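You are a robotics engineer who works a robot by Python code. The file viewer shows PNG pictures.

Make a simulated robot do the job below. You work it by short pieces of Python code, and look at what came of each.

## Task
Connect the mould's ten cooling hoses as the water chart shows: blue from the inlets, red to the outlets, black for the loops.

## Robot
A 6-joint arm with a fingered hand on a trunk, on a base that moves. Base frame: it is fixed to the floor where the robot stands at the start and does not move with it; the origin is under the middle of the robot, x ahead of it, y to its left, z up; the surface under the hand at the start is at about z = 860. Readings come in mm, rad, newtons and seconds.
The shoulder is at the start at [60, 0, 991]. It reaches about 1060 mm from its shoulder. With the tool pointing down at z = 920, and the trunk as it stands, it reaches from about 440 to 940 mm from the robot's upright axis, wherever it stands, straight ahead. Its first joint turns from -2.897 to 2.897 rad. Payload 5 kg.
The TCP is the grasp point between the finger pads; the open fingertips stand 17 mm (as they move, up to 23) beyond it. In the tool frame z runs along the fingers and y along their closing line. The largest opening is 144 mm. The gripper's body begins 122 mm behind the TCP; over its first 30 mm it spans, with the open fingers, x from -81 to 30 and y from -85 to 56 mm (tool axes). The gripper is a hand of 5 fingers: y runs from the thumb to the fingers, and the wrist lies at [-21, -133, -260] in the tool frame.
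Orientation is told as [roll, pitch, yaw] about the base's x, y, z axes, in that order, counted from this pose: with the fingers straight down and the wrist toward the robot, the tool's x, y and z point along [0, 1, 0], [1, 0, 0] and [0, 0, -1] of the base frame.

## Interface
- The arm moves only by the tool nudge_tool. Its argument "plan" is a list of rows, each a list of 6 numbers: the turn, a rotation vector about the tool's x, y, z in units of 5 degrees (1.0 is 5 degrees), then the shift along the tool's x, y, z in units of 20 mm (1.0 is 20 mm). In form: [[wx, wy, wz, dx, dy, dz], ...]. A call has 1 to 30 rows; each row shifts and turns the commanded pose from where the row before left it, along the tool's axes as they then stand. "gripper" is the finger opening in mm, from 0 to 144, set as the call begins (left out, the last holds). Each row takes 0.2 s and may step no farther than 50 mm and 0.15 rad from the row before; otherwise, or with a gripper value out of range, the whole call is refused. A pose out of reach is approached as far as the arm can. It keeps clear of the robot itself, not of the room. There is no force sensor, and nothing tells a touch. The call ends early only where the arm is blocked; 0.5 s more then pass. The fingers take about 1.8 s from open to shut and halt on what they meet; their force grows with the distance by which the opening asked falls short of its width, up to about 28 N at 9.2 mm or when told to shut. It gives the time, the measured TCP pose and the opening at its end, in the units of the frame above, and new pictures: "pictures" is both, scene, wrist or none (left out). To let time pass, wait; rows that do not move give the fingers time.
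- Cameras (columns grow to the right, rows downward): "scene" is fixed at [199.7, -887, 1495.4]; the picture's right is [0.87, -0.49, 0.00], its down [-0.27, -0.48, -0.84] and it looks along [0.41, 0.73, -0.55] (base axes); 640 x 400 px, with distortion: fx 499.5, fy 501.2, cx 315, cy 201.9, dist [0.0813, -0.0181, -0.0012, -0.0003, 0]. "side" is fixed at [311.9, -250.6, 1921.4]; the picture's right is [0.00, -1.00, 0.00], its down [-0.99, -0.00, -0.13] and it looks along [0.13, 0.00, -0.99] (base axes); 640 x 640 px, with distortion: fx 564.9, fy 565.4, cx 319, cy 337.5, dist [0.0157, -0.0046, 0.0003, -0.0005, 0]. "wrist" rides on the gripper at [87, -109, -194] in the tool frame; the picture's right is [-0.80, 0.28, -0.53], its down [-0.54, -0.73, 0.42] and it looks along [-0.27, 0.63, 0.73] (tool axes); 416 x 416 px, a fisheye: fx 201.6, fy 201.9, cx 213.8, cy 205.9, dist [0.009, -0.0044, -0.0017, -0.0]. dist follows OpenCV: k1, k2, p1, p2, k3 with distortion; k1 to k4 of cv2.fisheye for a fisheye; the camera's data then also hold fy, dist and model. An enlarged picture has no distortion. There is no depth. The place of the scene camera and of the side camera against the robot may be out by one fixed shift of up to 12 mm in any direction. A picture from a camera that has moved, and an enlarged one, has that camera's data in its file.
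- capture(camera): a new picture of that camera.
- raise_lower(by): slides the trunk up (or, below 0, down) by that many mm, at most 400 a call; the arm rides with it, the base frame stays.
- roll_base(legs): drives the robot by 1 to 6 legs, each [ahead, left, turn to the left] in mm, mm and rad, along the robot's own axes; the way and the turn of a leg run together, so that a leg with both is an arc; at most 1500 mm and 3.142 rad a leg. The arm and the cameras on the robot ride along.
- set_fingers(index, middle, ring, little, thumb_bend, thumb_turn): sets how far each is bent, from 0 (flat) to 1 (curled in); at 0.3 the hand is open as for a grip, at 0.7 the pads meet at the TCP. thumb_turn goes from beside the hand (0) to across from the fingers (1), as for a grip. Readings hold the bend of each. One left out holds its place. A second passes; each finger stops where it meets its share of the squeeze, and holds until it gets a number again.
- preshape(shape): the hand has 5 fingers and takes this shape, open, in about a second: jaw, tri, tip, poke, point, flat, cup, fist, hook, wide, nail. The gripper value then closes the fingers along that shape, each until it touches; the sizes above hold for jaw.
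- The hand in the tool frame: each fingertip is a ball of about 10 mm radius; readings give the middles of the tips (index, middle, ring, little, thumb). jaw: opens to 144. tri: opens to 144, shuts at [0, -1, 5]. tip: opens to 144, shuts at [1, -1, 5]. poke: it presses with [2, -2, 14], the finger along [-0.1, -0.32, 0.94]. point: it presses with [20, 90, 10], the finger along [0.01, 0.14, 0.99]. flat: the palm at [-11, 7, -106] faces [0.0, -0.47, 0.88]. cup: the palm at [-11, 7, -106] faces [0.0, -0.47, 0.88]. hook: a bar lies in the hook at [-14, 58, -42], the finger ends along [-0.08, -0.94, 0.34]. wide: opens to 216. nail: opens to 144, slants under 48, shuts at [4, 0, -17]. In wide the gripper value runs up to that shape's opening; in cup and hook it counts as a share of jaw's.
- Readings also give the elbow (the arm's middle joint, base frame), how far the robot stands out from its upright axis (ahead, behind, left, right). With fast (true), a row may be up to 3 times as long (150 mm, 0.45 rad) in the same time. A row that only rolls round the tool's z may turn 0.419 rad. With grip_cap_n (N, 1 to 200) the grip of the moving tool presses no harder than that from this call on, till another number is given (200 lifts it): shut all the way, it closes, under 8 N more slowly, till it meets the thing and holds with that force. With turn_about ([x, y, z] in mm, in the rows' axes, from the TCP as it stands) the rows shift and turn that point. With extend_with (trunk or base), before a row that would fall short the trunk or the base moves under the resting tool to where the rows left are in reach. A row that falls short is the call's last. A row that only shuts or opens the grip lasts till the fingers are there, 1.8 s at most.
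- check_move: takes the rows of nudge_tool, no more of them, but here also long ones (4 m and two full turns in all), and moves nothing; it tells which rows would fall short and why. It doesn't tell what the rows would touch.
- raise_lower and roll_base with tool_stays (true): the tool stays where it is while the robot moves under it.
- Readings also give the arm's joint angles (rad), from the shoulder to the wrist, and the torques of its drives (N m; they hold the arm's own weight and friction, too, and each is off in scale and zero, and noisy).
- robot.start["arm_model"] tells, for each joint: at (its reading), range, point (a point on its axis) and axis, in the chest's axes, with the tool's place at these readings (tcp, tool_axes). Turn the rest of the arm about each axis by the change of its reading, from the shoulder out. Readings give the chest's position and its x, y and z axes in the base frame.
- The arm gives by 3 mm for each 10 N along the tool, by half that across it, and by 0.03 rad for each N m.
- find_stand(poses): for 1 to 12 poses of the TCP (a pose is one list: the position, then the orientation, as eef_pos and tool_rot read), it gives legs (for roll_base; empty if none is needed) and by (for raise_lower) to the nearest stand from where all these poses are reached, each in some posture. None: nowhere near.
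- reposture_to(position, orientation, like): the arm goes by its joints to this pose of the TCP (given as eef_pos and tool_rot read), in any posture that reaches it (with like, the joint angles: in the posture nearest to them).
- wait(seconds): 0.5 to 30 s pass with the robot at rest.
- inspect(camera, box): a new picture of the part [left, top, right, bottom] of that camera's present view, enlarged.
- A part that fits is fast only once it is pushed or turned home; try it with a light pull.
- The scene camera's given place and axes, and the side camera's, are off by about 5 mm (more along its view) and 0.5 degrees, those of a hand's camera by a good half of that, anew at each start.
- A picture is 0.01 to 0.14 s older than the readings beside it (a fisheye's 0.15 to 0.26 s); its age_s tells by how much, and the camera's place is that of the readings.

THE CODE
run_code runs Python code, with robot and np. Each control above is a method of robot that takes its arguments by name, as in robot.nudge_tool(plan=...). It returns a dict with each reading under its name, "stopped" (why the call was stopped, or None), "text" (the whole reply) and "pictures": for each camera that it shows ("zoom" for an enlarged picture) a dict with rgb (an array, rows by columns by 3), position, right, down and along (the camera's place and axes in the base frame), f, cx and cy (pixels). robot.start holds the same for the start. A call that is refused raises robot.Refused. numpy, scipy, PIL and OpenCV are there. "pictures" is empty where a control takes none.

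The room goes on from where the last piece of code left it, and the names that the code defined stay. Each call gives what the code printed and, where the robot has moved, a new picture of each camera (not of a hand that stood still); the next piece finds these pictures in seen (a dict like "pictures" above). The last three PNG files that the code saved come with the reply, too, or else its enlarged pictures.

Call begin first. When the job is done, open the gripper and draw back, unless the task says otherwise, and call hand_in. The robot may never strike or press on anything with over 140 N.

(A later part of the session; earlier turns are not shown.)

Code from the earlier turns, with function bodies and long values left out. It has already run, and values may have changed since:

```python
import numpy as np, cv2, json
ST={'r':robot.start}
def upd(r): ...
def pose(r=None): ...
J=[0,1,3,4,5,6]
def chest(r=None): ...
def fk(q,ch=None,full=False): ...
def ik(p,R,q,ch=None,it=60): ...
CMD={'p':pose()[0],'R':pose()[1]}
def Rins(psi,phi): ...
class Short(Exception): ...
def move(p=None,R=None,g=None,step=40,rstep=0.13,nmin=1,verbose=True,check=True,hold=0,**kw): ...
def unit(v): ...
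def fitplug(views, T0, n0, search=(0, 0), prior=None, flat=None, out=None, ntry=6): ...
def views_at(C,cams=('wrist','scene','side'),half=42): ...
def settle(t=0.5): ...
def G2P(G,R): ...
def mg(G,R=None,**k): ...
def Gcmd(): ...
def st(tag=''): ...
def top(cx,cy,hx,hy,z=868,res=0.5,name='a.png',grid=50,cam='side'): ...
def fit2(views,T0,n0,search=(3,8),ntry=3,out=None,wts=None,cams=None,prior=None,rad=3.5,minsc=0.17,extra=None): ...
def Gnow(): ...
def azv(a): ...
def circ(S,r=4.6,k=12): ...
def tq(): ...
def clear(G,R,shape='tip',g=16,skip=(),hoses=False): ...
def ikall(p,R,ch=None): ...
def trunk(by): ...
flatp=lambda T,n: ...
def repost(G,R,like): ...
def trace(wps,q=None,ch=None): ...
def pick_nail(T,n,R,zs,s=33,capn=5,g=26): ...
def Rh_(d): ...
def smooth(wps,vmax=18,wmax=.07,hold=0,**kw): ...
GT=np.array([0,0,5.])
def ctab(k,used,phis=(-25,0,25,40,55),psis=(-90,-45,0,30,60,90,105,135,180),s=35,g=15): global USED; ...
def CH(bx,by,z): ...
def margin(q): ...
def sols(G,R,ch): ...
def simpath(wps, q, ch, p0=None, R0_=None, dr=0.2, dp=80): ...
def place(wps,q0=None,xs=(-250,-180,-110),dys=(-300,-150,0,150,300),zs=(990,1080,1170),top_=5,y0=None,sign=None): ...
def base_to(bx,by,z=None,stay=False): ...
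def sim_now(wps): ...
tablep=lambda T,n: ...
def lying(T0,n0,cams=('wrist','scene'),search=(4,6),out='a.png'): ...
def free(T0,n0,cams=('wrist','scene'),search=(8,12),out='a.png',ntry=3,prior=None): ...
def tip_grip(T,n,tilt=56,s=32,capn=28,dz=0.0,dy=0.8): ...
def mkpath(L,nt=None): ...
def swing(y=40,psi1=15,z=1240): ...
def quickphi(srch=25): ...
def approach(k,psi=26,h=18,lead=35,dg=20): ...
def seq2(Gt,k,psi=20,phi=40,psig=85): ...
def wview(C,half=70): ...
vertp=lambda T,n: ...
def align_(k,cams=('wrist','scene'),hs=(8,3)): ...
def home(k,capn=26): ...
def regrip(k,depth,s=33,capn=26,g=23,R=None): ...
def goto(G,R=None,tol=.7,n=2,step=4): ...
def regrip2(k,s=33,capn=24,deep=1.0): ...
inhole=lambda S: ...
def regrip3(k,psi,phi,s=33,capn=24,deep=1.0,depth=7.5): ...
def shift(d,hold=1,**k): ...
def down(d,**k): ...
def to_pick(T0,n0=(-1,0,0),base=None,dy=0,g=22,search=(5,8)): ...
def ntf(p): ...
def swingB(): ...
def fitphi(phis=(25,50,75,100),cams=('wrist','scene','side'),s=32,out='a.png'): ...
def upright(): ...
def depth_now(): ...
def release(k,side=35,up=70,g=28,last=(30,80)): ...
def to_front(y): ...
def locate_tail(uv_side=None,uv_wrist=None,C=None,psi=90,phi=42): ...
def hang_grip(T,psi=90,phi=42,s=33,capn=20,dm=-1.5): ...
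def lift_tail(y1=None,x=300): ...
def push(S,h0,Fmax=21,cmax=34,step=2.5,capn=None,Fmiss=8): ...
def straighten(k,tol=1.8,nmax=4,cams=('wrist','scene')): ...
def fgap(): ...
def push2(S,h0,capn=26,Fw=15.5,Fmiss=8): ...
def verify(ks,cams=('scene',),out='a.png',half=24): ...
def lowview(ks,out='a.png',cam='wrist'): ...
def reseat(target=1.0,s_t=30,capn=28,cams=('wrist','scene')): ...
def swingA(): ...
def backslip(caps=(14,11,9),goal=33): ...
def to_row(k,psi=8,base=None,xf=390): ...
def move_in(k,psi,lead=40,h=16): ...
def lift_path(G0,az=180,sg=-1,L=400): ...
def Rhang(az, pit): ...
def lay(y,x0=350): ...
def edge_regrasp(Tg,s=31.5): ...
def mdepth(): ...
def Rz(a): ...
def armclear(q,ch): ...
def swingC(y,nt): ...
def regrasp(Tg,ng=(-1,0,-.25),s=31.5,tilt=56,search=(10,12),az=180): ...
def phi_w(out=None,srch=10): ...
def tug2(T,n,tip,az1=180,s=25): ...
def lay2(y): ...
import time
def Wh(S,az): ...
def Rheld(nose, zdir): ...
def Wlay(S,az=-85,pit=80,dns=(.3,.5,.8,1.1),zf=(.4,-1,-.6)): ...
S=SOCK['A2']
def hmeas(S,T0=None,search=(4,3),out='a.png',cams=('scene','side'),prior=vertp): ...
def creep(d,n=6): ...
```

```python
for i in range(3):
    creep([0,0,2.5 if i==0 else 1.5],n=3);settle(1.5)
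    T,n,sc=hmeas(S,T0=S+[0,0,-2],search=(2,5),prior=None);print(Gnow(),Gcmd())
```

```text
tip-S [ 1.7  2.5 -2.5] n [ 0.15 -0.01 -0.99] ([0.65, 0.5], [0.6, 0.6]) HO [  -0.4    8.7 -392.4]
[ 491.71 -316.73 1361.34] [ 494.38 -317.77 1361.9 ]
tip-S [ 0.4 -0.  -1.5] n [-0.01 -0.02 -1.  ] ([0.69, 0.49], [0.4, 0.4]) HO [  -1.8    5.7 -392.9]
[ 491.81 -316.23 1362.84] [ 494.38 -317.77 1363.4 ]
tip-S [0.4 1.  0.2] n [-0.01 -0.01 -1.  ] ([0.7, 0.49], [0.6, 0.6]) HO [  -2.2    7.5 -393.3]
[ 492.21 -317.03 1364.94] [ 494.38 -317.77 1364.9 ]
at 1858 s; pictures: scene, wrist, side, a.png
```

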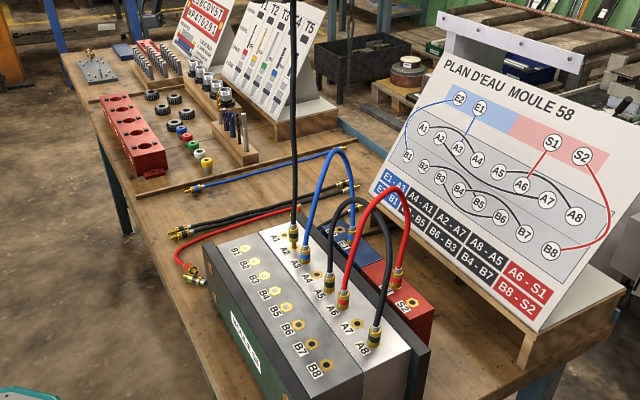

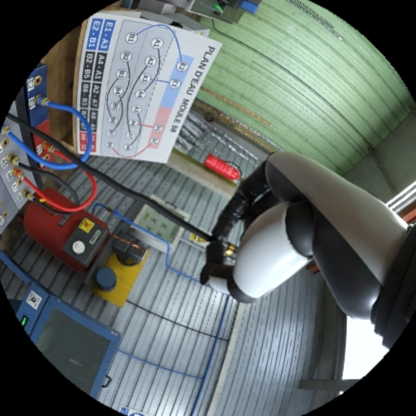

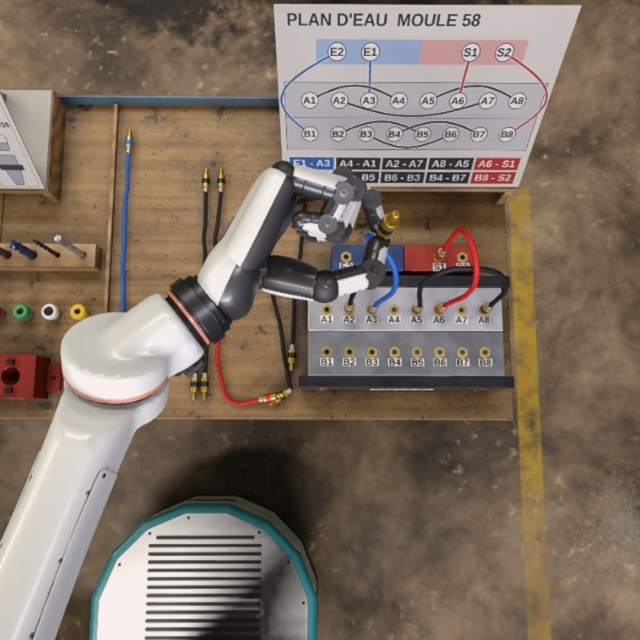

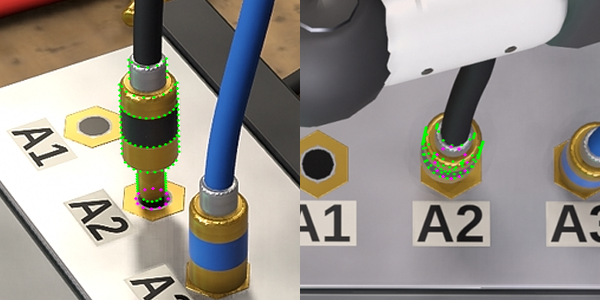

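```python
def trydrop(dx,dy,dz=8,w=4):
    creep([dx,dy,0],n=6);settle(w);T0,n0,sc=hmeas(S,T0=S+[0,0,0],search=(1.5,2),out='b.png')
    creep([0,0,-dz],n=6);settle(1.5);T,n,sc=hmeas(S,T0=S+[0,0,-4],search=(3,6),prior=None)
    return T0,T,n
T0,T,n=trydrop(-0.9,0.0)
```

```text
tip-S [-0.8  1.7 -0.2] n [-0.01 -0.01 -1.  ] ([0.7, 0.48], [0.5, 0.5]) HO [  -2.8    6.7 -393.1]
tip-S [-0.1  0.1 -2.7] n [-0.09  0.21 -0.97] ([0.68, 0.48], [0.1, 0.1]) HO [  -1.5    6.2 -387.1]
at 1866 s; pictures: scene, wrist, side, b.png, a.png
```

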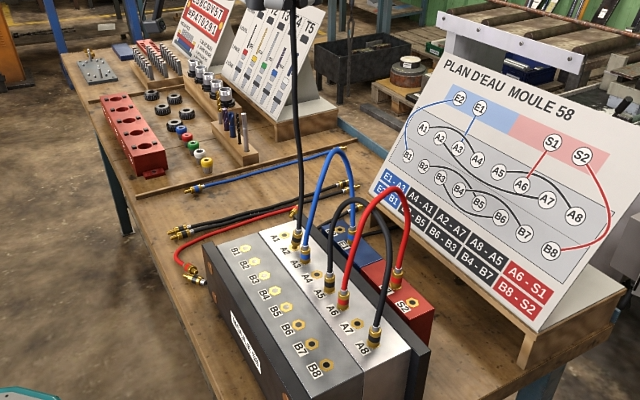

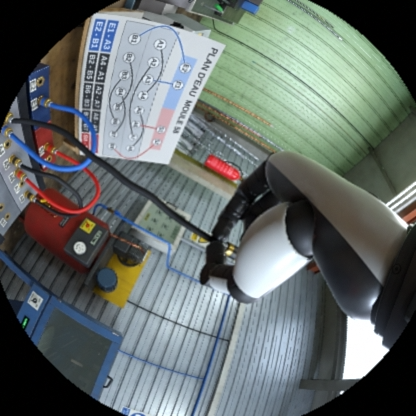

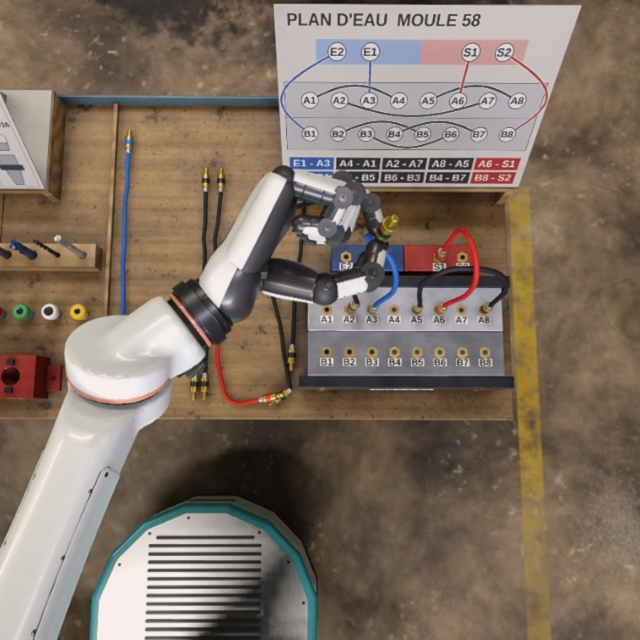

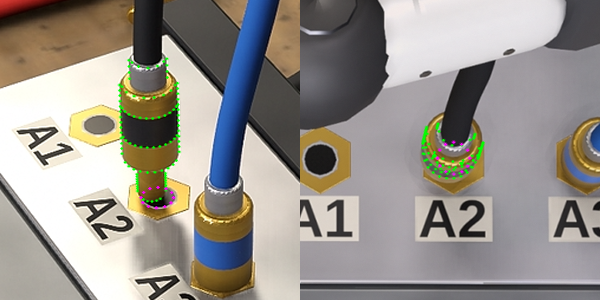

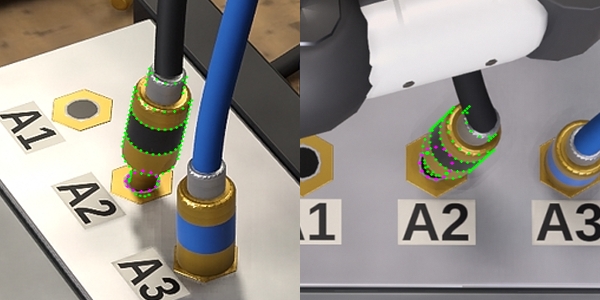

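```python
Gc=Gcmd().copy();d=unit([n[0],n[1],0]);print(Gc,d)
for r_ in (15,30,45,60):
    tgt=Gc+d*r_+[0,0,-r_**2/694-2];creep(tgt-Gcmd(),n=8);settle(1.5)
    T,n,sc=hmeas(S,T0=S+[0,0,-5],search=(3,8),prior=inhole(S),cams=('scene','side'))
    if T[2]-S[2]<-5.5: break
```

```text
[ 493.48 -317.77 1356.9 ] [-0.38  0.93  0.  ]
tip-S [-0.1 -0.  -2.8] n [-0.09  0.22 -0.97] ([0.67, 0.47], [0.1, 0.1]) HO [   3.4   -6.9 -387. ]
tip-S [-0.1  0.1 -2.8] n [-0.09  0.23 -0.97] ([0.68, 0.45], [0.1, 0.1]) HO [   8.1  -21.1 -385.1]
tip-S [-0.1  0.  -2.8] n [-0.09  0.23 -0.97] ([0.68, 0.44], [0.1, 0.1]) HO [  14.9  -35.2 -384.8]
tip-S [-0.1  0.1 -2.8] n [-0.09  0.23 -0.97] ([0.68, 0.42], [0.1, 0.1]) HO [  17.9  -47.4 -381.7]
at 1880 s; pictures: scene, wrist, side, a.png
```

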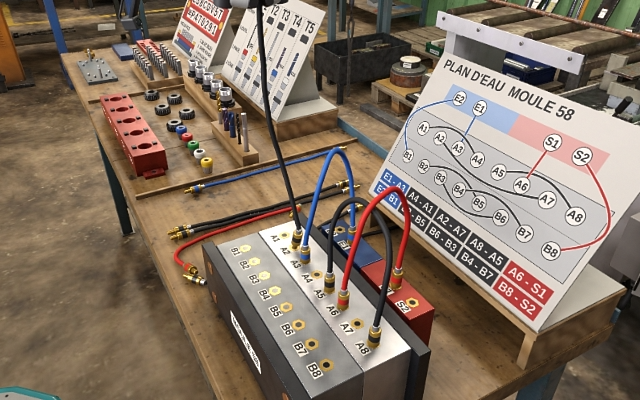

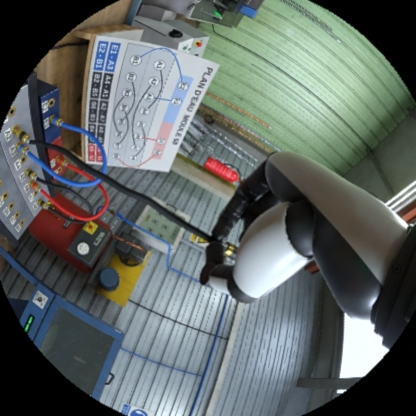

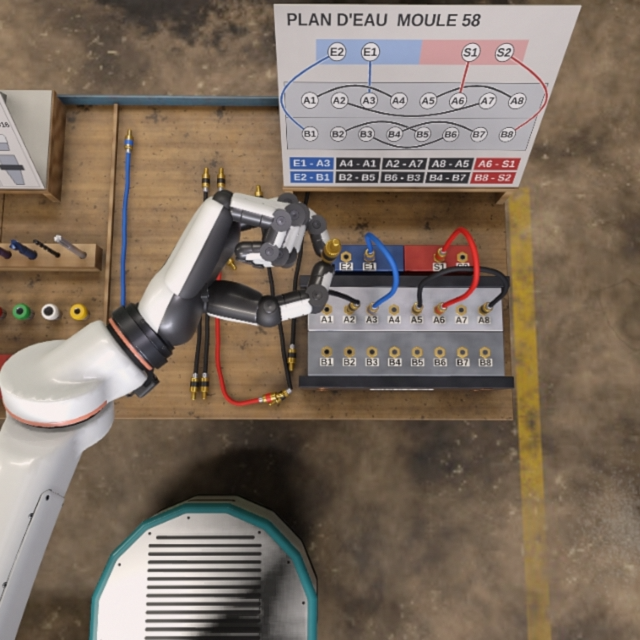

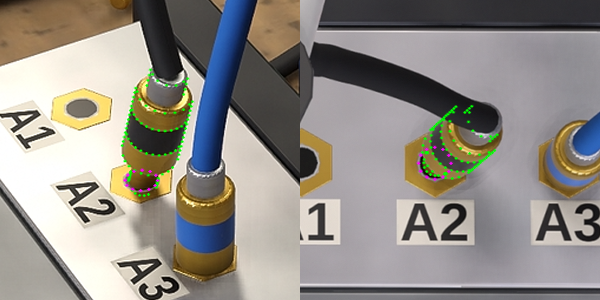

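```python
def arcpt(S,th,rad=332,daz=180,nz=None,dn=None):
    t=np.radians(th);nz=np.interp(th,[0,25,50,75,97],[0,12,36,68,98]) if nz is None else nz;dn=np.interp(th,[0,25,50,75,97],[.14,.3,.5,.8,1.1]) if dn is None else dn
    a=np.radians(nz);h=azv(daz);pit=np.radians(np.interp(th,[0,25],[8,4]))
    return (S+[0,-4,44]+rad*(h*np.sin(t)+np.array([0,0,np.cos(t)])),Rheld(np.array([h[0]*np.sin(a),-np.sin(pit),np.cos(a)]),[0.03,-1,-dn]))
def hdepth(S,cams=('scene',),out='a.png',d0=4):
    V=views_at(S+[0,0,16],cams,half=40);T,n,sc=fitplug(V,S+[0,0,-d0],[0,0,-1],search=(3,10),ntry=4,prior=lambda T,n:0.3*np.sum((T-(T[2]-S[2]+2)/n[2]*n-S)[:2]**2),out=out)
    print('depth %.1f'%(S[2]-T[2]),'top leans',np.round(-n[:2],2),sc);return T,n
W=[arcpt(S,12),arcpt(S,25),arcpt(S,38)];assert sim_now(W)
for w in W:
    smooth([w],vmax=8,wmax=.03);settle(1);T,n=hdepth(S)
```

```text
sim margin 0.32 s6 0.86 [ 0.3   0.06  2.25  1.25 -1.34 -1.4 ]
depth 1.6 top leans [ 0.09 -0.28] [0.68]
depth 1.9 top leans [ 0.13 -0.25] [0.67]
depth 1.7 top leans [ 0.16 -0.24] [0.67]
at 1893 s; pictures: scene, wrist, side, a.png
```

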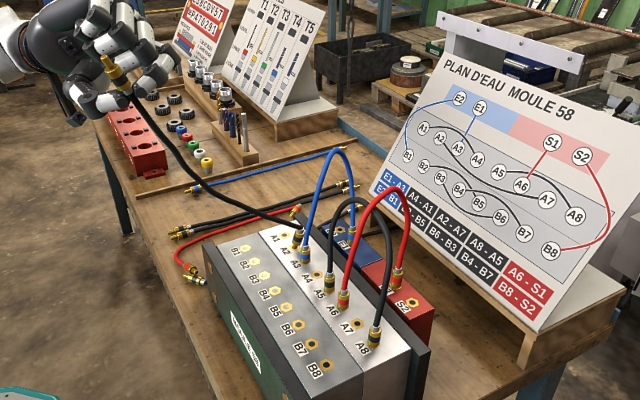

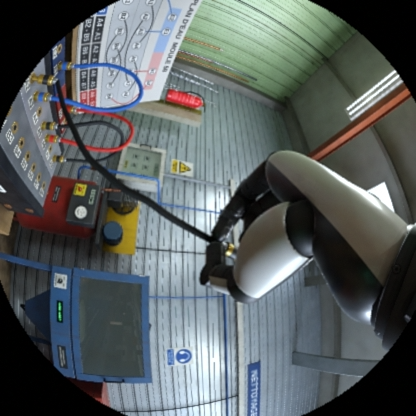

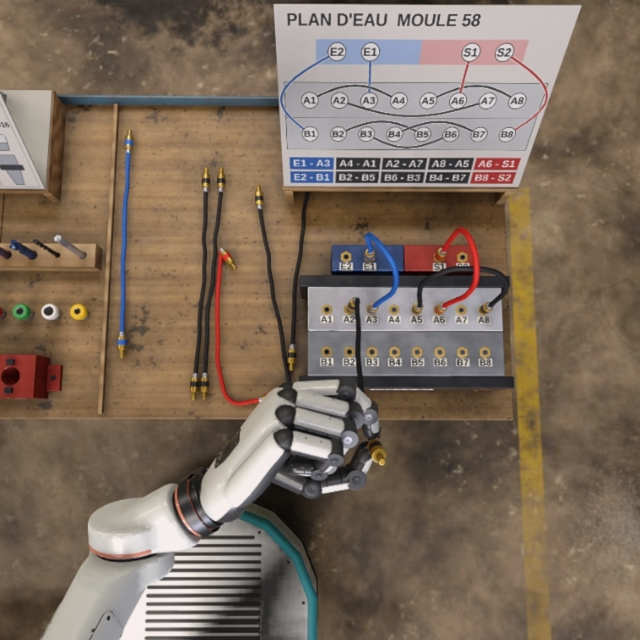

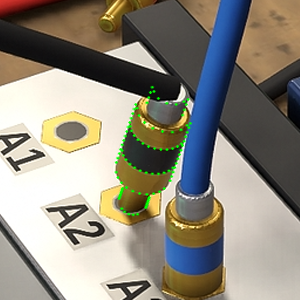

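```python
def arc2(S,th,rad,daz,R):
    t=np.radians(th);return (S+[0,0,44]+rad*(azv(daz)*np.sin(t)+np.array([0,0,np.cos(t)])),R)
Rm_=Rheld([-.42,.22,.88],[-.35,-1,0])
W=[arc2(S,42,322,150,Rheld([-.42,.05,.9],[-.15,-1,-.1])),arc2(S,45,320,128,Rm_)];assert sim_now(W);smooth(W,vmax=8,wmax=.03);settle(1)
def hd2(S,d0=4,out='a.png'):
    V=views_at(S+[0,0,16],('scene','side'),half=40);T,n,sc=fit2(V,S+[0,0,-d0],[0,0,-1],search=(3,10),ntry=3,wts=[1,1],rad=1.5,prior=lambda T,n:0.1*np.sum((T-(T[2]-S[2]+2)/n[2]*n-S)[:2]**2),out=out)
    print('depth %.1f'%(S[2]-T[2]),'top leans',np.round(-n[:2],2),sc,'chord %.1f'%np.linalg.norm(Gnow()-(T-48*n)));return T,n
T,n=hd2(S)
for rad in (324,327,330):
    smooth([arc2(S,45,rad,128,Rm_)],vmax=2,wmax=.03);settle(1);T,n=hd2(S)
```

```text
sim margin 0.32 s6 1.57 [-0.16  0.52  1.87  2.07 -2.21 -1.2 ]
depth 4.5 top leans [-0.19  0.06] ([0.14, 0.34], [0.0, 0.0]) chord 315.3
depth 5.3 top leans [-0.11 -0.06] ([0.11, 0.38], [0.0, 0.0]) chord 323.0
depth 5.2 top leans [-0.11 -0.06] ([0.11, 0.38], [0.0, 0.0]) chord 328.0
depth 6.0 top leans [-0.15 -0.09] ([0.13, 0.32], [0.0, 0.0]) chord 330.3
at 1906 s; pictures: scene, wrist, side, a.png
```

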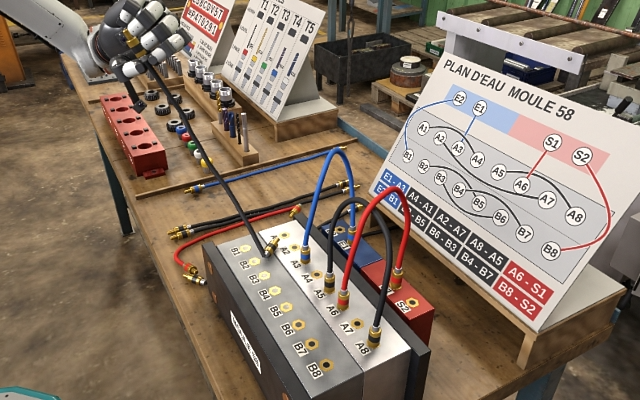

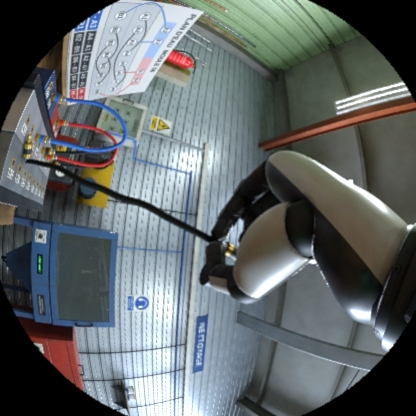

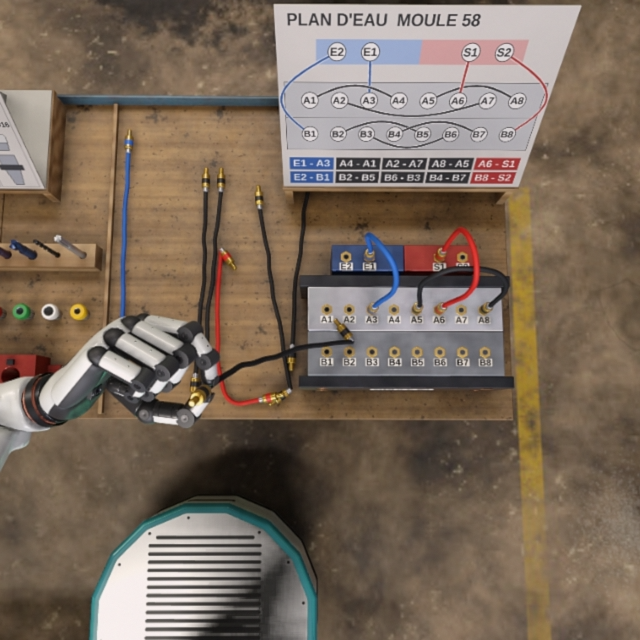

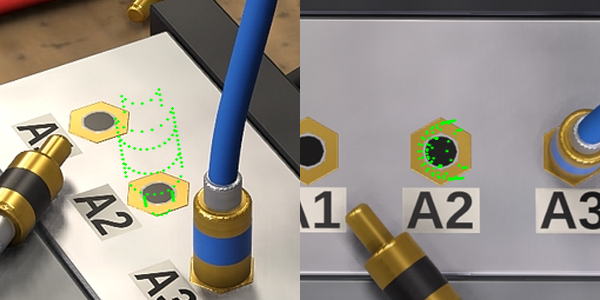

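```python
t_=time.time()
W=[([400,-220,1350],Rheld([-.15,0,1],[0,-1,-.1])),([450,-290,1400],Rhang(-88,82)),(S+[0,0,12]-np.array([-2.2,6.5,-393]),None)]
assert sim_now(W);smooth(W,vmax=7,wmax=.03);settle(20)
HO=np.array([-2.2,6.5,-393]); T,n,sc=hmeas(S,search=(6,3)); print(time.time()-t_)
```

```text
sim margin 0.35 s6 0.74 [ 0.25  0.34  1.46  1.64 -0.74 -2.64]
tip-S [-2.6  2.  11.6] n [-0.01 -0.01 -1.  ] ([0.71, 0.5], [0.6, 0.6]) HO [  -4.8    8.9 -393.6]
51.97848320007324
at 1937 s; pictures: scene, wrist, side, a.png
```

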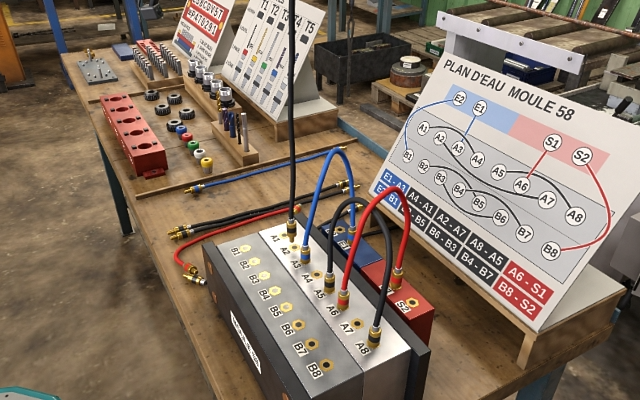

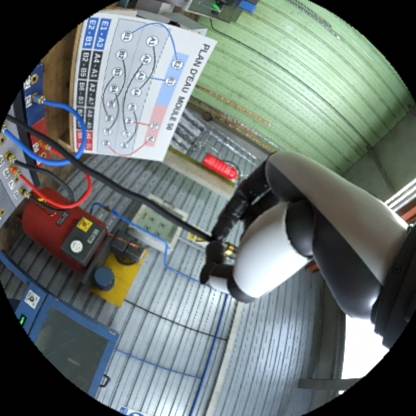

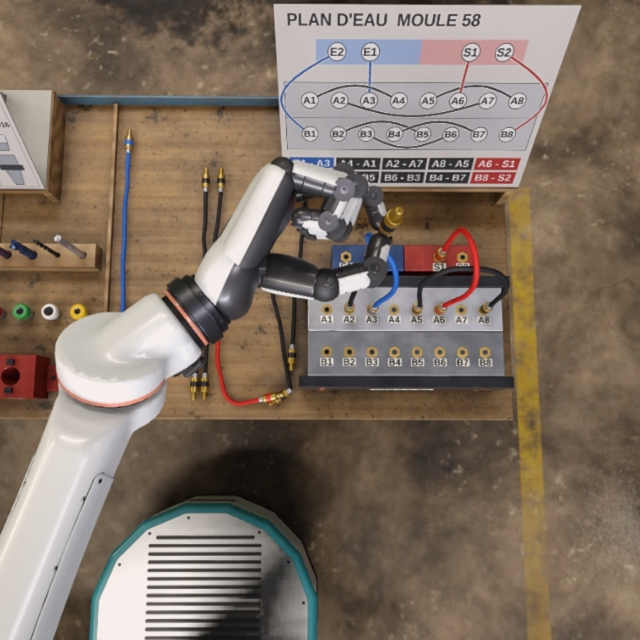

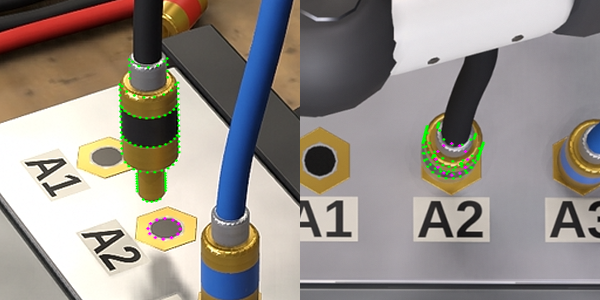

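```python
def havg(S,z,k=2):
    A=[]
    for i in range(k):
        T0=S+[0,0,z];V=views_at(T0+[0,0,18],('scene','side'),half=40)
        T,n,sc=fit2(V,T0,[0,0,-1],search=(2.5,2),ntry=2,prior=vertp,wts=[1,1],out='b.png',rad=2,extra=circ(S));A.append(T-S)
        if i<k-1: upd(robot.wait(seconds=0.5))
    print(np.round(A,1).tolist(),sc);return np.mean(A,0)
e=T-S
for z in (5,2.5,0.5,-1.0):
    creep([-e[0]-.1,-e[1],z-e[2]],n=6);settle(7);e=havg(S,z)
creep([-.5*(e[0]+.1),-.5*e[1],-3],n=3);creep([0,0,-5],n=3);settle(1.5);T,n=hd2(S)
```

```text
[[0.1, 0.6, 5.7], [0.1, 0.6, 5.7]] ([0.71, 0.51], [0.5, 0.5])
[[-0.1, -0.1, 2.6], [-0.2, -0.1, 2.6]] ([0.7, 0.49], [0.6, 0.6])
[[0.1, -0.0, 0.8], [0.1, -0.1, 0.9]] ([0.7, 0.49], [0.6, 0.6])
[[-0.2, 0.8, -0.4], [-0.2, 0.8, -0.4]] ([0.7, 0.48], [0.6, 0.6])
depth 2.4 top leans [-0.18  0.1 ] ([0.68, 0.4], [0.2, 0.2]) chord 339.3
at 1977 s; pictures: scene, wrist, side, b.png, a.png
```

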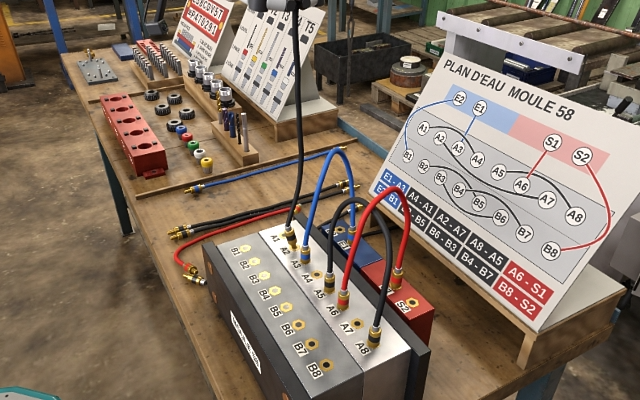

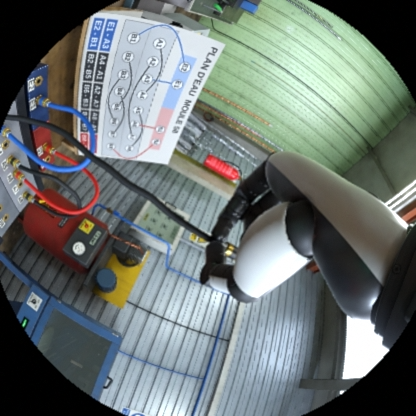

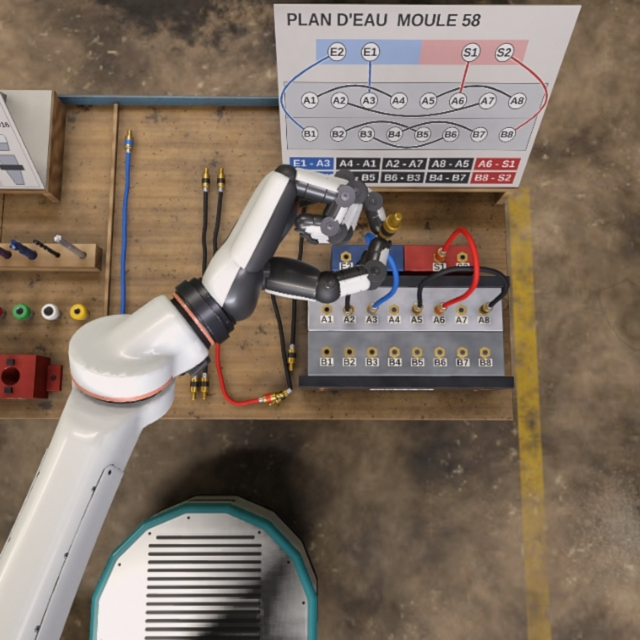

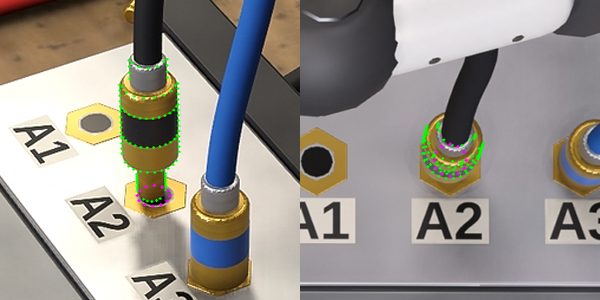

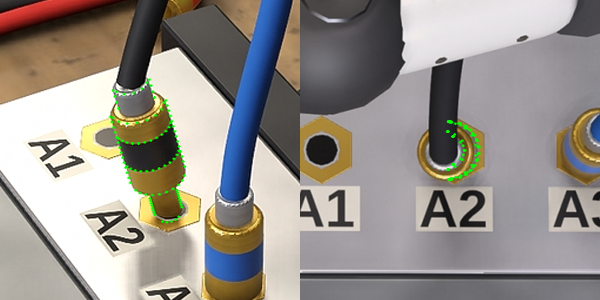

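```python
def lay3(y,x0=760):
    return [([x0,y,1290],Rhang(290,82)),([x0,y,1256],Rhang(282,82)),([x0-40,y,1245],Rhang(268,78)),([x0-120,y,1205],Rhang(250,70)),([x0-220,y,1125],Rhang(225,56)),([x0-310,y,1020],Rhang(200,38)),([x0-375,y,920],Rhang(183,16)),([x0-403,y,874],Rhang(180,2))]
res=place(lay3(30),xs=(-200,-120,-50),dys=(100,250,400,520),zs=(1175,),top_=6)
```

```text
0.45 base(-50,550,1175) m0.45 s6 0.37 [ 0.56  0.63  1.25  0.11 -0.23 -1.48] [ 0.86  0.65  1.9   1.91 -0.51 -1.09]
  0.39 base(-50,430,1175) m0.39 s6 0.58 [ 0.39  0.47  1.5   0.68 -0.39 -1.92] [ 0.68  0.5   2.17  1.81 -0.59 -0.75]
  0.30 base(-120,430,1175) m0.30 s6 0.53 [ 0.35  0.66  1.2   0.99 -0.33 -2.26] [ 0.59  0.6   1.99  2.04 -0.66 -0.88]
  0.25 base(-120,550,1175) m0.25 s6 0.31 [ 0.51  0.85  0.89  0.86 -0.1  -2.29] [ 0.77  0.74  1.72  2.13 -0.6  -1.2 ]
  0.17 base(-50,280,1175) m0.17 s6 0.73 [ 0.13  0.36  1.66  1.13 -0.63 -2.17] [ 0.34  0.39  2.4   1.96 -0.73 -0.48]
  0.16 base(-120,280,1175) m0.16 s6 0.79 [ 0.12  0.56  1.37  1.28 -0.59 -2.36] [ 0.28  0.49  2.19  2.14 -0.79 -0.6 ]
at 1977 s; pictures: none, as the robot has not moved
```

```python
def sim_base(bx,by,z,G=None,R=None):
    q=np.array(ST['r']['joint angles']);p,Rm=pose();x_,y_,_=ST['r']['robot x, y, heading'];z0=ST['r']['chest position'][2];mm=9;s6=9
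    for t in np.linspace(0,1,12):
        q,e=ik(p,Rm,q,CH(x_+(bx-x_)*t,y_+(by-y_)*t,z0+(z-z0)*t),it=30)
        if e>2e-3: print('unreachable');return False
        mm=min(mm,margin(q));s6=min(s6,abs(q[5]))
    print('base sim margin %.2f s6 %.2f'%(mm,s6),np.round(q[J],2));return mm>.05 and s6>.15
W=[(Gcmd()+[0,0,50],None),([540,-200,1400],None),([600,-40,1320],Rhang(-80,84))];assert sim_now(W);smooth(W,vmax=12,wmax=.04)
assert sim_base(-55,430,1170);base_to(-55,430,None,True);print(fgap())
W=lay3(30);assert sim_now(W);smooth(W[:1],vmax=10,wmax=.04);settle(6)
```

```text
sim margin 0.27 s6 0.72 [-0.18  0.59  1.26  1.77 -1.1  -2.5 ]
base sim margin 0.49 s6 0.48 [ 0.54  0.19  1.82  0.64 -0.48 -1.86]
base [-49.4, 424.4, -0.002] None [0.536, 0.173, 0.0, 1.843, 0.656, -0.49, -1.866]
chest [-49.3, 423.5, 1168.1] G [ 600.58  -39.89 1319.68] q [ 0.54  0.17  1.84  0.66 -0.49 -1.87]
22.65325583663417
sim margin 0.38 s6 0.39 [ 0.66  0.48  2.19  1.84 -0.6  -0.76]
at 2007 s; pictures: scene, wrist, side
```

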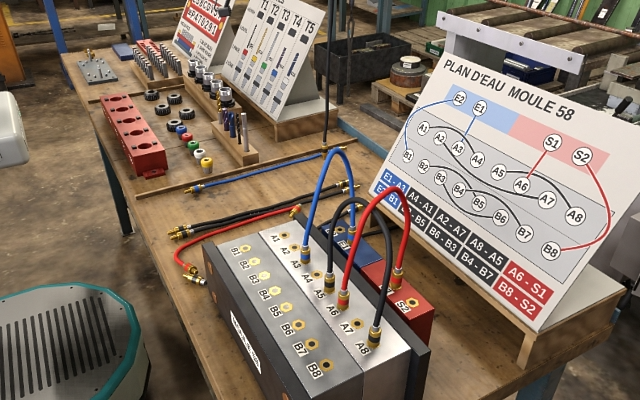

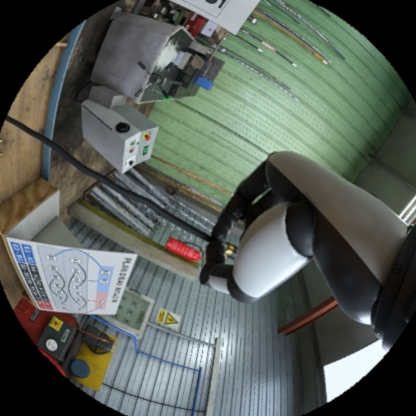

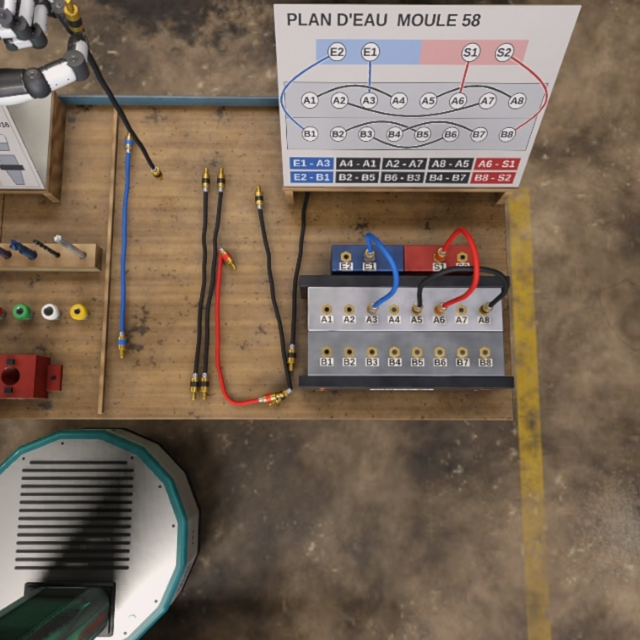

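```python
print([clear(*w) for w in W])
smooth(W[1:-1],vmax=9,wmax=.04);settle(1);st()
top(600,20,280,140,res=0.6,name='a.png')
```

```text
[{'rack': 223, 'chart': 227, 'table': 353}, {'rack': 189, 'chart': 216, 'table': 319}, {'rack': 191, 'chart': 228, 'table': 321}, {'rack': 178, 'chart': 260, 'table': 308}, {'rack': 146, 'table': 244, 'mould': 259}, {'rack': 96, 'table': 132, 'mould': 218}, {'table': 27, 'rack': 59, 'mould': 191}, {'table': -20, 'rack': 43, 'mould': 188}]
 G [385.13  35.05 920.4 ] cmd [385.  30. 920.] w 0.9 f [  5.2  11.1 -15. ] [  3.3 -13.6 -17.1] tq [  1.72 -24.01 -12.93  -1.64  -1.31  -0.31]
at 2024 s; pictures: scene, wrist, side, a.png
```

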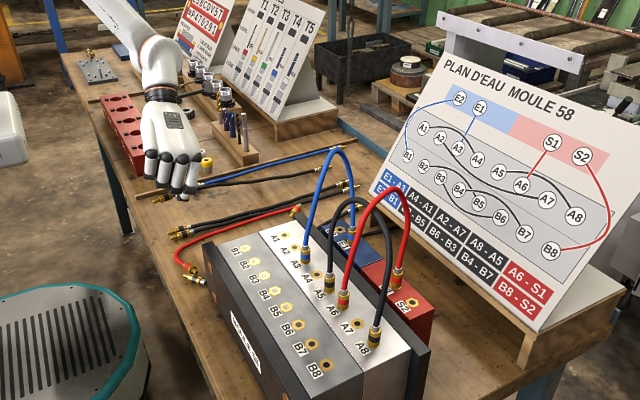

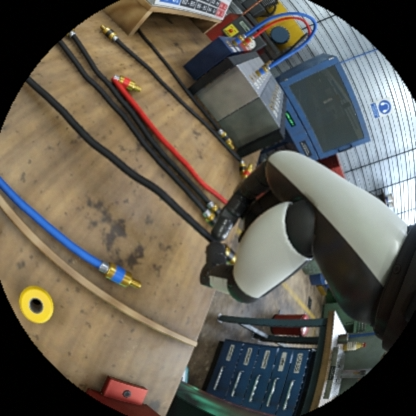

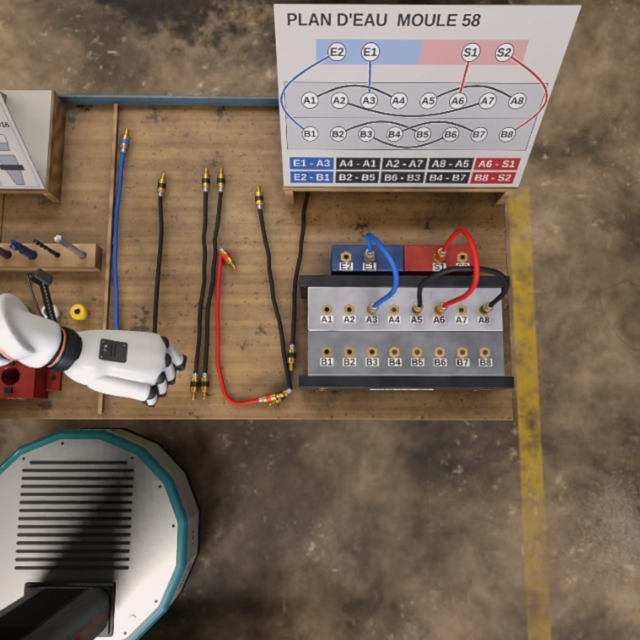

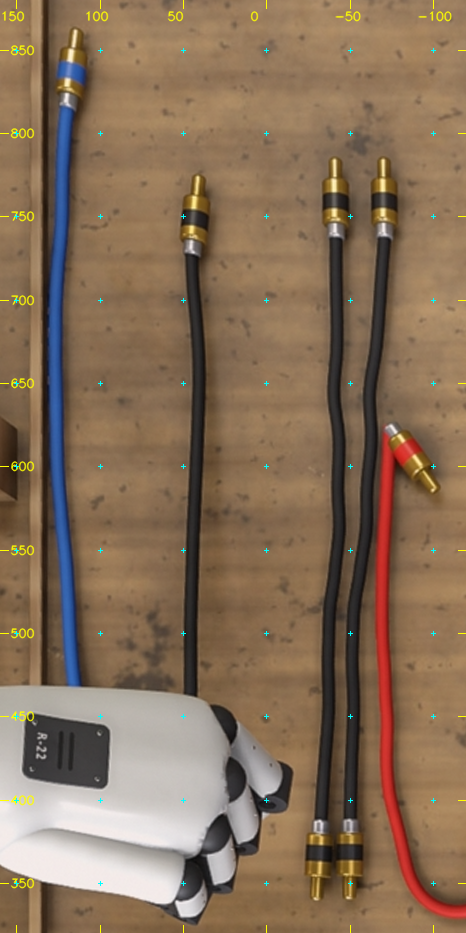

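```python
smooth([([372,30,873],Rhang(180,2))],vmax=8,wmax=.04);settle();st()
move(g=26,verbose=False,hold=4,grip_cap_n=200);mg(Gcmd()+[0,0,70],verbose=False,step=12);settle()
W=[([560,20,1000],Rins(0,0)),([715,42,960],Rins(90,0)),([715,42,870],Rins(90,0))]
print(sim_now(W))
Wc=[([715,42,960],Rins(90,0)),([715,42,870],Rins(90,0)),([700,30,1060],Rins(85,0)),([600,-180,1080],Rins(50,0)),(S+[0,0,90],Rins(25,0)),(S+[0,0,25],Rins(25,0))]
qq=simpath(W[:2],ST['r']['joint angles'],chest(),*pose())[0]
res=place(Wc,q0=qq,xs=(-200,-120,-50),dys=(-100,50,200,380),zs=(1080,1175),top_=6)
```

```text
G [372.24  32.77 873.38] cmd [372.  30. 873.] w 0.9 f [  5.2  11.1 -15. ] [  3.1 -12.7 -16.3] tq [  1.46 -22.6  -11.33  -1.06  -1.29  -0.37]
sim margin -1.00 s6 0.00 [ 0.76  0.39  1.94  2.86 -0.17 -3.  ]
False
at 2031 s; pictures: scene, wrist, side
```

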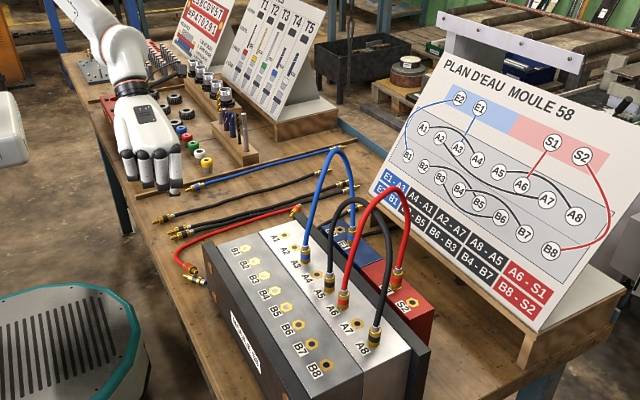

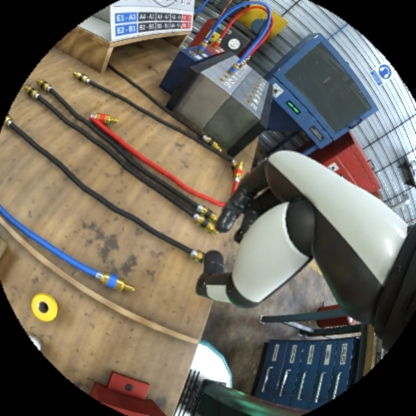

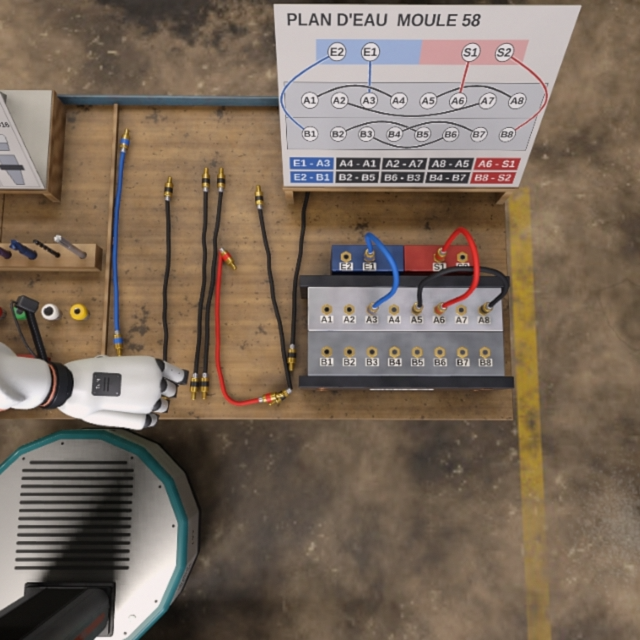

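```python
for s_ in ikall(G2P(np.array([715,42,960.]),Rins(90,0)),Rins(90,0),CH(-100,-100,1150)):
    print(np.round(s_[J],2));res=place(Wc,q0=s_,xs=(-200,-120,-50),dys=(-450,-300,-150,0,150),zs=(1080,1175),top_=4)
```

```text
at 2031 s; pictures: none, as the robot has not moved
```

```python
print(GT)
for bx,by,z in((-100,-100,1150),(-60,-100,1050),(-60,-100,990),(-60,100,1050),(-60,-300,1050)):
    sols=ikall(G2P(np.array([715,42,960.]),Rins(90,0)),Rins(90,0),CH(bx,by,z));print(bx,by,z,[np.round(s_[J],2) for s_ in sols])
```

```text
[  4.   0. -17.]
-100 -100 1150 []
-60 -100 1050 [array([-0.01,  1.07,  0.55, -1.91, -1.84,  2.13]), array([-0.01,  1.07,  0.56,  0.06,  1.84, -2.17])]
-60 -100 990 []
-60 100 1050 []
-60 -300 1050 []
at 2031 s; pictures: none, as the robot has not moved
```

```python
top(720,20,80,70,res=0.25,name='a.png')
for pit in (0,10):
    Rp=Rhang(0,pit)
    Wc=[([700,30,930],Rp),([700,30,868],Rp),([680,20,1000],Rp),([590,-180,1080],Rins(50,0)),(S+[0,0,90],Rins(25,0)),(S+[0,0,25],Rins(25,0))]
    for s_ in ikall(G2P(np.array([650,42,960.]),Rp),Rp,CH(-60,-100,1050)):
        print(pit,np.round(s_[J],2));res=place(Wc,q0=s_,xs=(-100,-45),dys=(-350,-200,-50,100),zs=(1020,1080,1140),top_=3)
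```

```text
0 [-0.01  0.76  1.1  -2.   -1.59  1.88]
  0.60 base(-45,-20,1140) m0.60 s6 1.02 [ 0.12  1.02  0.95 -2.01 -1.58  1.71] [ 0.79  0.38  1.83 -2.04 -1.02  1.65]
  0.56 base(-45,-20,1080) m0.56 s6 1.13 [ 0.12  0.95  0.91 -1.98 -1.69  1.82] [ 0.79  0.3   1.78 -2.08 -1.13  1.81]
  0.47 base(-45,-20,1020) m0.47 s6 1.26 [ 0.12  0.92  0.82 -1.93 -1.82  1.95] [ 0.79  0.24  1.7  -2.09 -1.26  1.95]
0 [-0.01  0.76  1.1   0.19  1.59 -2.21]
  0.60 base(-45,-20,1140) m0.60 s6 1.02 [ 0.12  1.02  0.95  0.19  1.58 -2.37] [ 0.79  0.38  1.84  0.56  1.02 -2.03]
  0.56 base(-45,-20,1080) m0.56 s6 1.13 [ 0.12  0.95  0.91  0.14  1.69 -2.35] [ 0.79  0.3   1.78  0.45  1.13 -1.95]
  0.48 base(-45,-20,1020) m0.48 s6 1.26 [ 0.12  0.92  0.83  0.07  1.82 -2.34] [ 0.79  0.24  1.71  0.35  1.26 -1.89]
10 [-0.02  0.62  1.32 -2.04 -1.34  1.61]
  0.69 base(-45,-20,1140) m0.69 s6 1.02 [ 0.12  0.87  1.21 -2.02 -1.32  1.4 ] [ 0.79  0.38  1.83 -2.04 -1.02  1.65]
  0.65 base(-45,130,1140) m0.65 s6 1.29 [ 0.33  0.98  1.   -1.99 -1.56  1.4 ] [ 0.96  0.67  1.37 -2.05 -1.29  1.76]
  0.64 base(-45,-20,1080) m0.64 s6 1.13 [ 0.12  0.8   1.18 -2.02 -1.41  1.51] [ 0.79  0.3   1.78 -2.08 -1.13  1.81]
10 [-0.02  0.62  1.33  0.35  1.34 -2.29]
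  0.56 base(-45,-20,1020) m0.56 s6 1.26 [ 0.12  0.75  1.11  0.25  1.52 -2.4 ] [ 0.79  0.24  1.71  0.35  1.26 -1.89]
  0.52 base(-45,-20,1080) m0.52 s6 1.13 [ 0.12  0.8   1.18  0.32  1.41 -2.44] [ 0.79  0.3   1.78  0.45  1.13 -1.95]
  0.51 base(-100,-170,1140) m0.51 s6 0.76 [-0.09  1.06  0.86  0.36  1.29 -2.2 ] [ 0.48  0.27  1.99  0.7   0.76 -1.78]
at 2031 s; pictures: a.png
```

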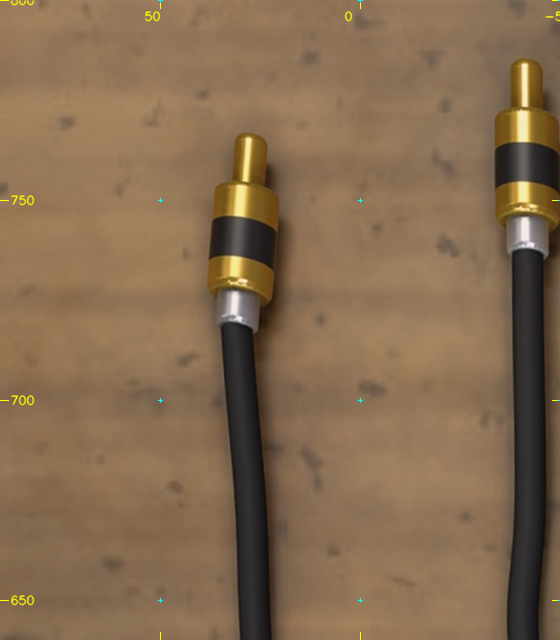

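```python
qn=np.array(ST['r']['joint angles']);print(np.round(qn[J],2))
mg([400,30,1100],verbose=False,step=25);settle();qn=np.array(ST['r']['joint angles']);print(np.round(qn[J],2))
for ps_ in (-45,-20,0,20):
    print(ps_,[np.round(s_[J],2) for s_ in ikall(G2P(np.array([470,20,1100.]),Rins(ps_,0)),Rins(ps_,0))])
```

```text
[ 0.64  0.33  2.16  2.15 -0.66 -1.07]
[ 0.6   0.11  1.98  2.64 -0.97 -1.47]
-45 [array([ 0.75,  0.17,  1.91, -0.17,  0.48, -0.05])]
-20 [array([ 0.86,  0.24,  1.83, -2.4 , -0.66,  2.39]), array([ 0.86,  0.24,  1.83,  0.4 ,  0.66, -1.09])]
0 [array([ 0.92,  0.33,  1.7 , -2.18, -0.96,  2.06]), array([ 0.92,  0.33,  1.7 ,  0.46,  0.96, -1.59])]
20 [array([ 0.94,  0.45,  1.52, -2.07, -1.28,  1.89]), array([ 0.94,  0.45,  1.52,  0.36,  1.28, -1.96])]
at 2034 s; pictures: scene, wrist, side
```

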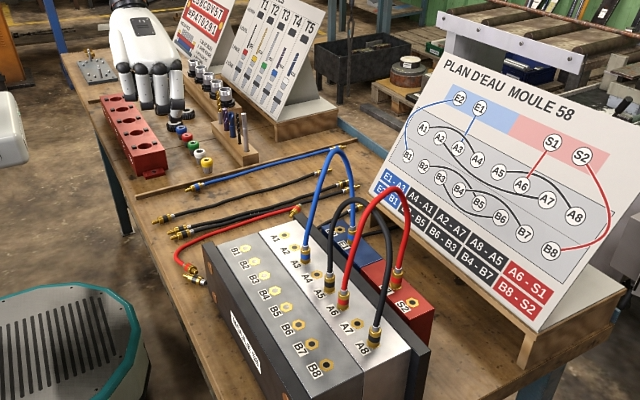

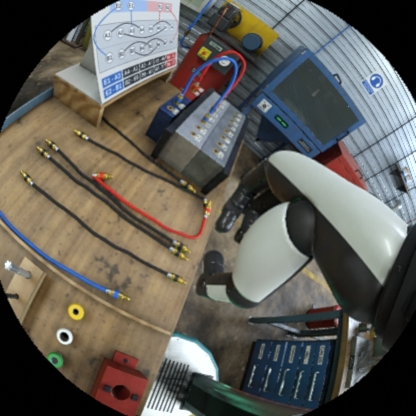

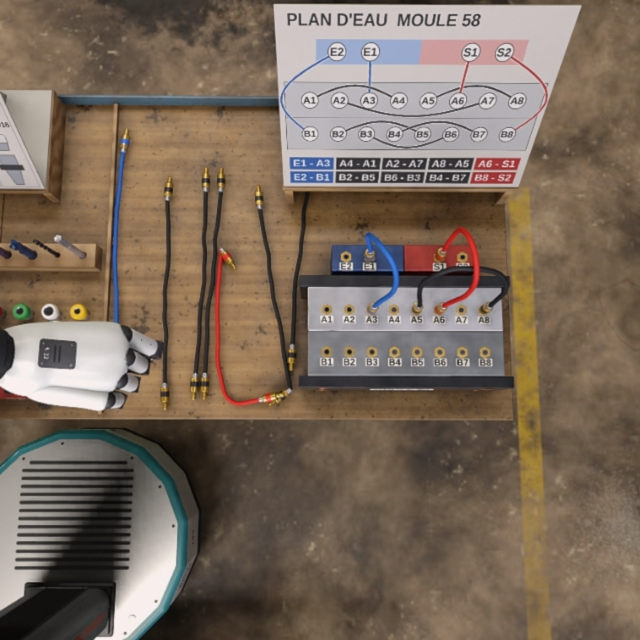

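```python
def q7(v): q=np.zeros(7);q[J]=v;return q
def jcheck(qa,qb,n=12):
    m=1e9;w=None
    for t in np.linspace(0,1,n):
        p,Rm=fk(qa+(qb-qa)*t,chest());c=clear(p+Rm@GT,Rm,'tip',26);k=list(c)[0]
        if c[k]<m:m=c[k];w=k
    return w,m
def jgo(v):
    qb=q7(v);qa=np.array(ST['r']['joint angles']);c=jcheck(qa,qb);p,Rm=fk(qb,chest());print('jcheck',c,np.round(p));assert c[1]>60
    repost(p+Rm@GT,Rm,qb)
for v in ([0.7,0.1,1.85,2.4,-0.2,-1.4],[0.78,0.1,1.85,-2.4,-0.2,2.6],[0.86,0.24,1.83,-2.4,-0.66,2.39]):
    p,Rm=fk(q7(v),chest());print(np.round(p),np.round(Rm[:,2],2))
jgo([0.7,0.1,1.85,2.4,-0.2,-1.4]);jgo([0.78,0.1,1.85,-2.4,-0.2,2.6]);jgo([0.86,0.24,1.83,-2.4,-0.66,2.39])
```

```text
[ 570.  -29. 1247.] [ 0.67 -0.08 -0.73]
[ 542.  -26. 1219.] [ 0.38 -0.17 -0.91]
[ 468.   16. 1079.] [-0.  0. -1.]
jcheck ('rack', 131) [ 570.  -29. 1247.]
repost None [0.702, 0.103, 0.0, 1.848, 2.4, -0.199, -1.401] [ 561.4   -27.77 1261.28]
jcheck ('rack', 266) [ 543.  -26. 1219.]
repost None [0.782, 0.103, 0.0, 1.848, -2.398, -0.199, 2.599] [ 538.03  -20.49 1236.05]
jcheck ('rack', 152) [ 468.   16. 1079.]
repost None [0.862, 0.244, 0.0, 1.827, -2.393, -0.663, 2.384] [ 467.74   19.9  1096.61]
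at 2047 s; pictures: scene, wrist, side
```

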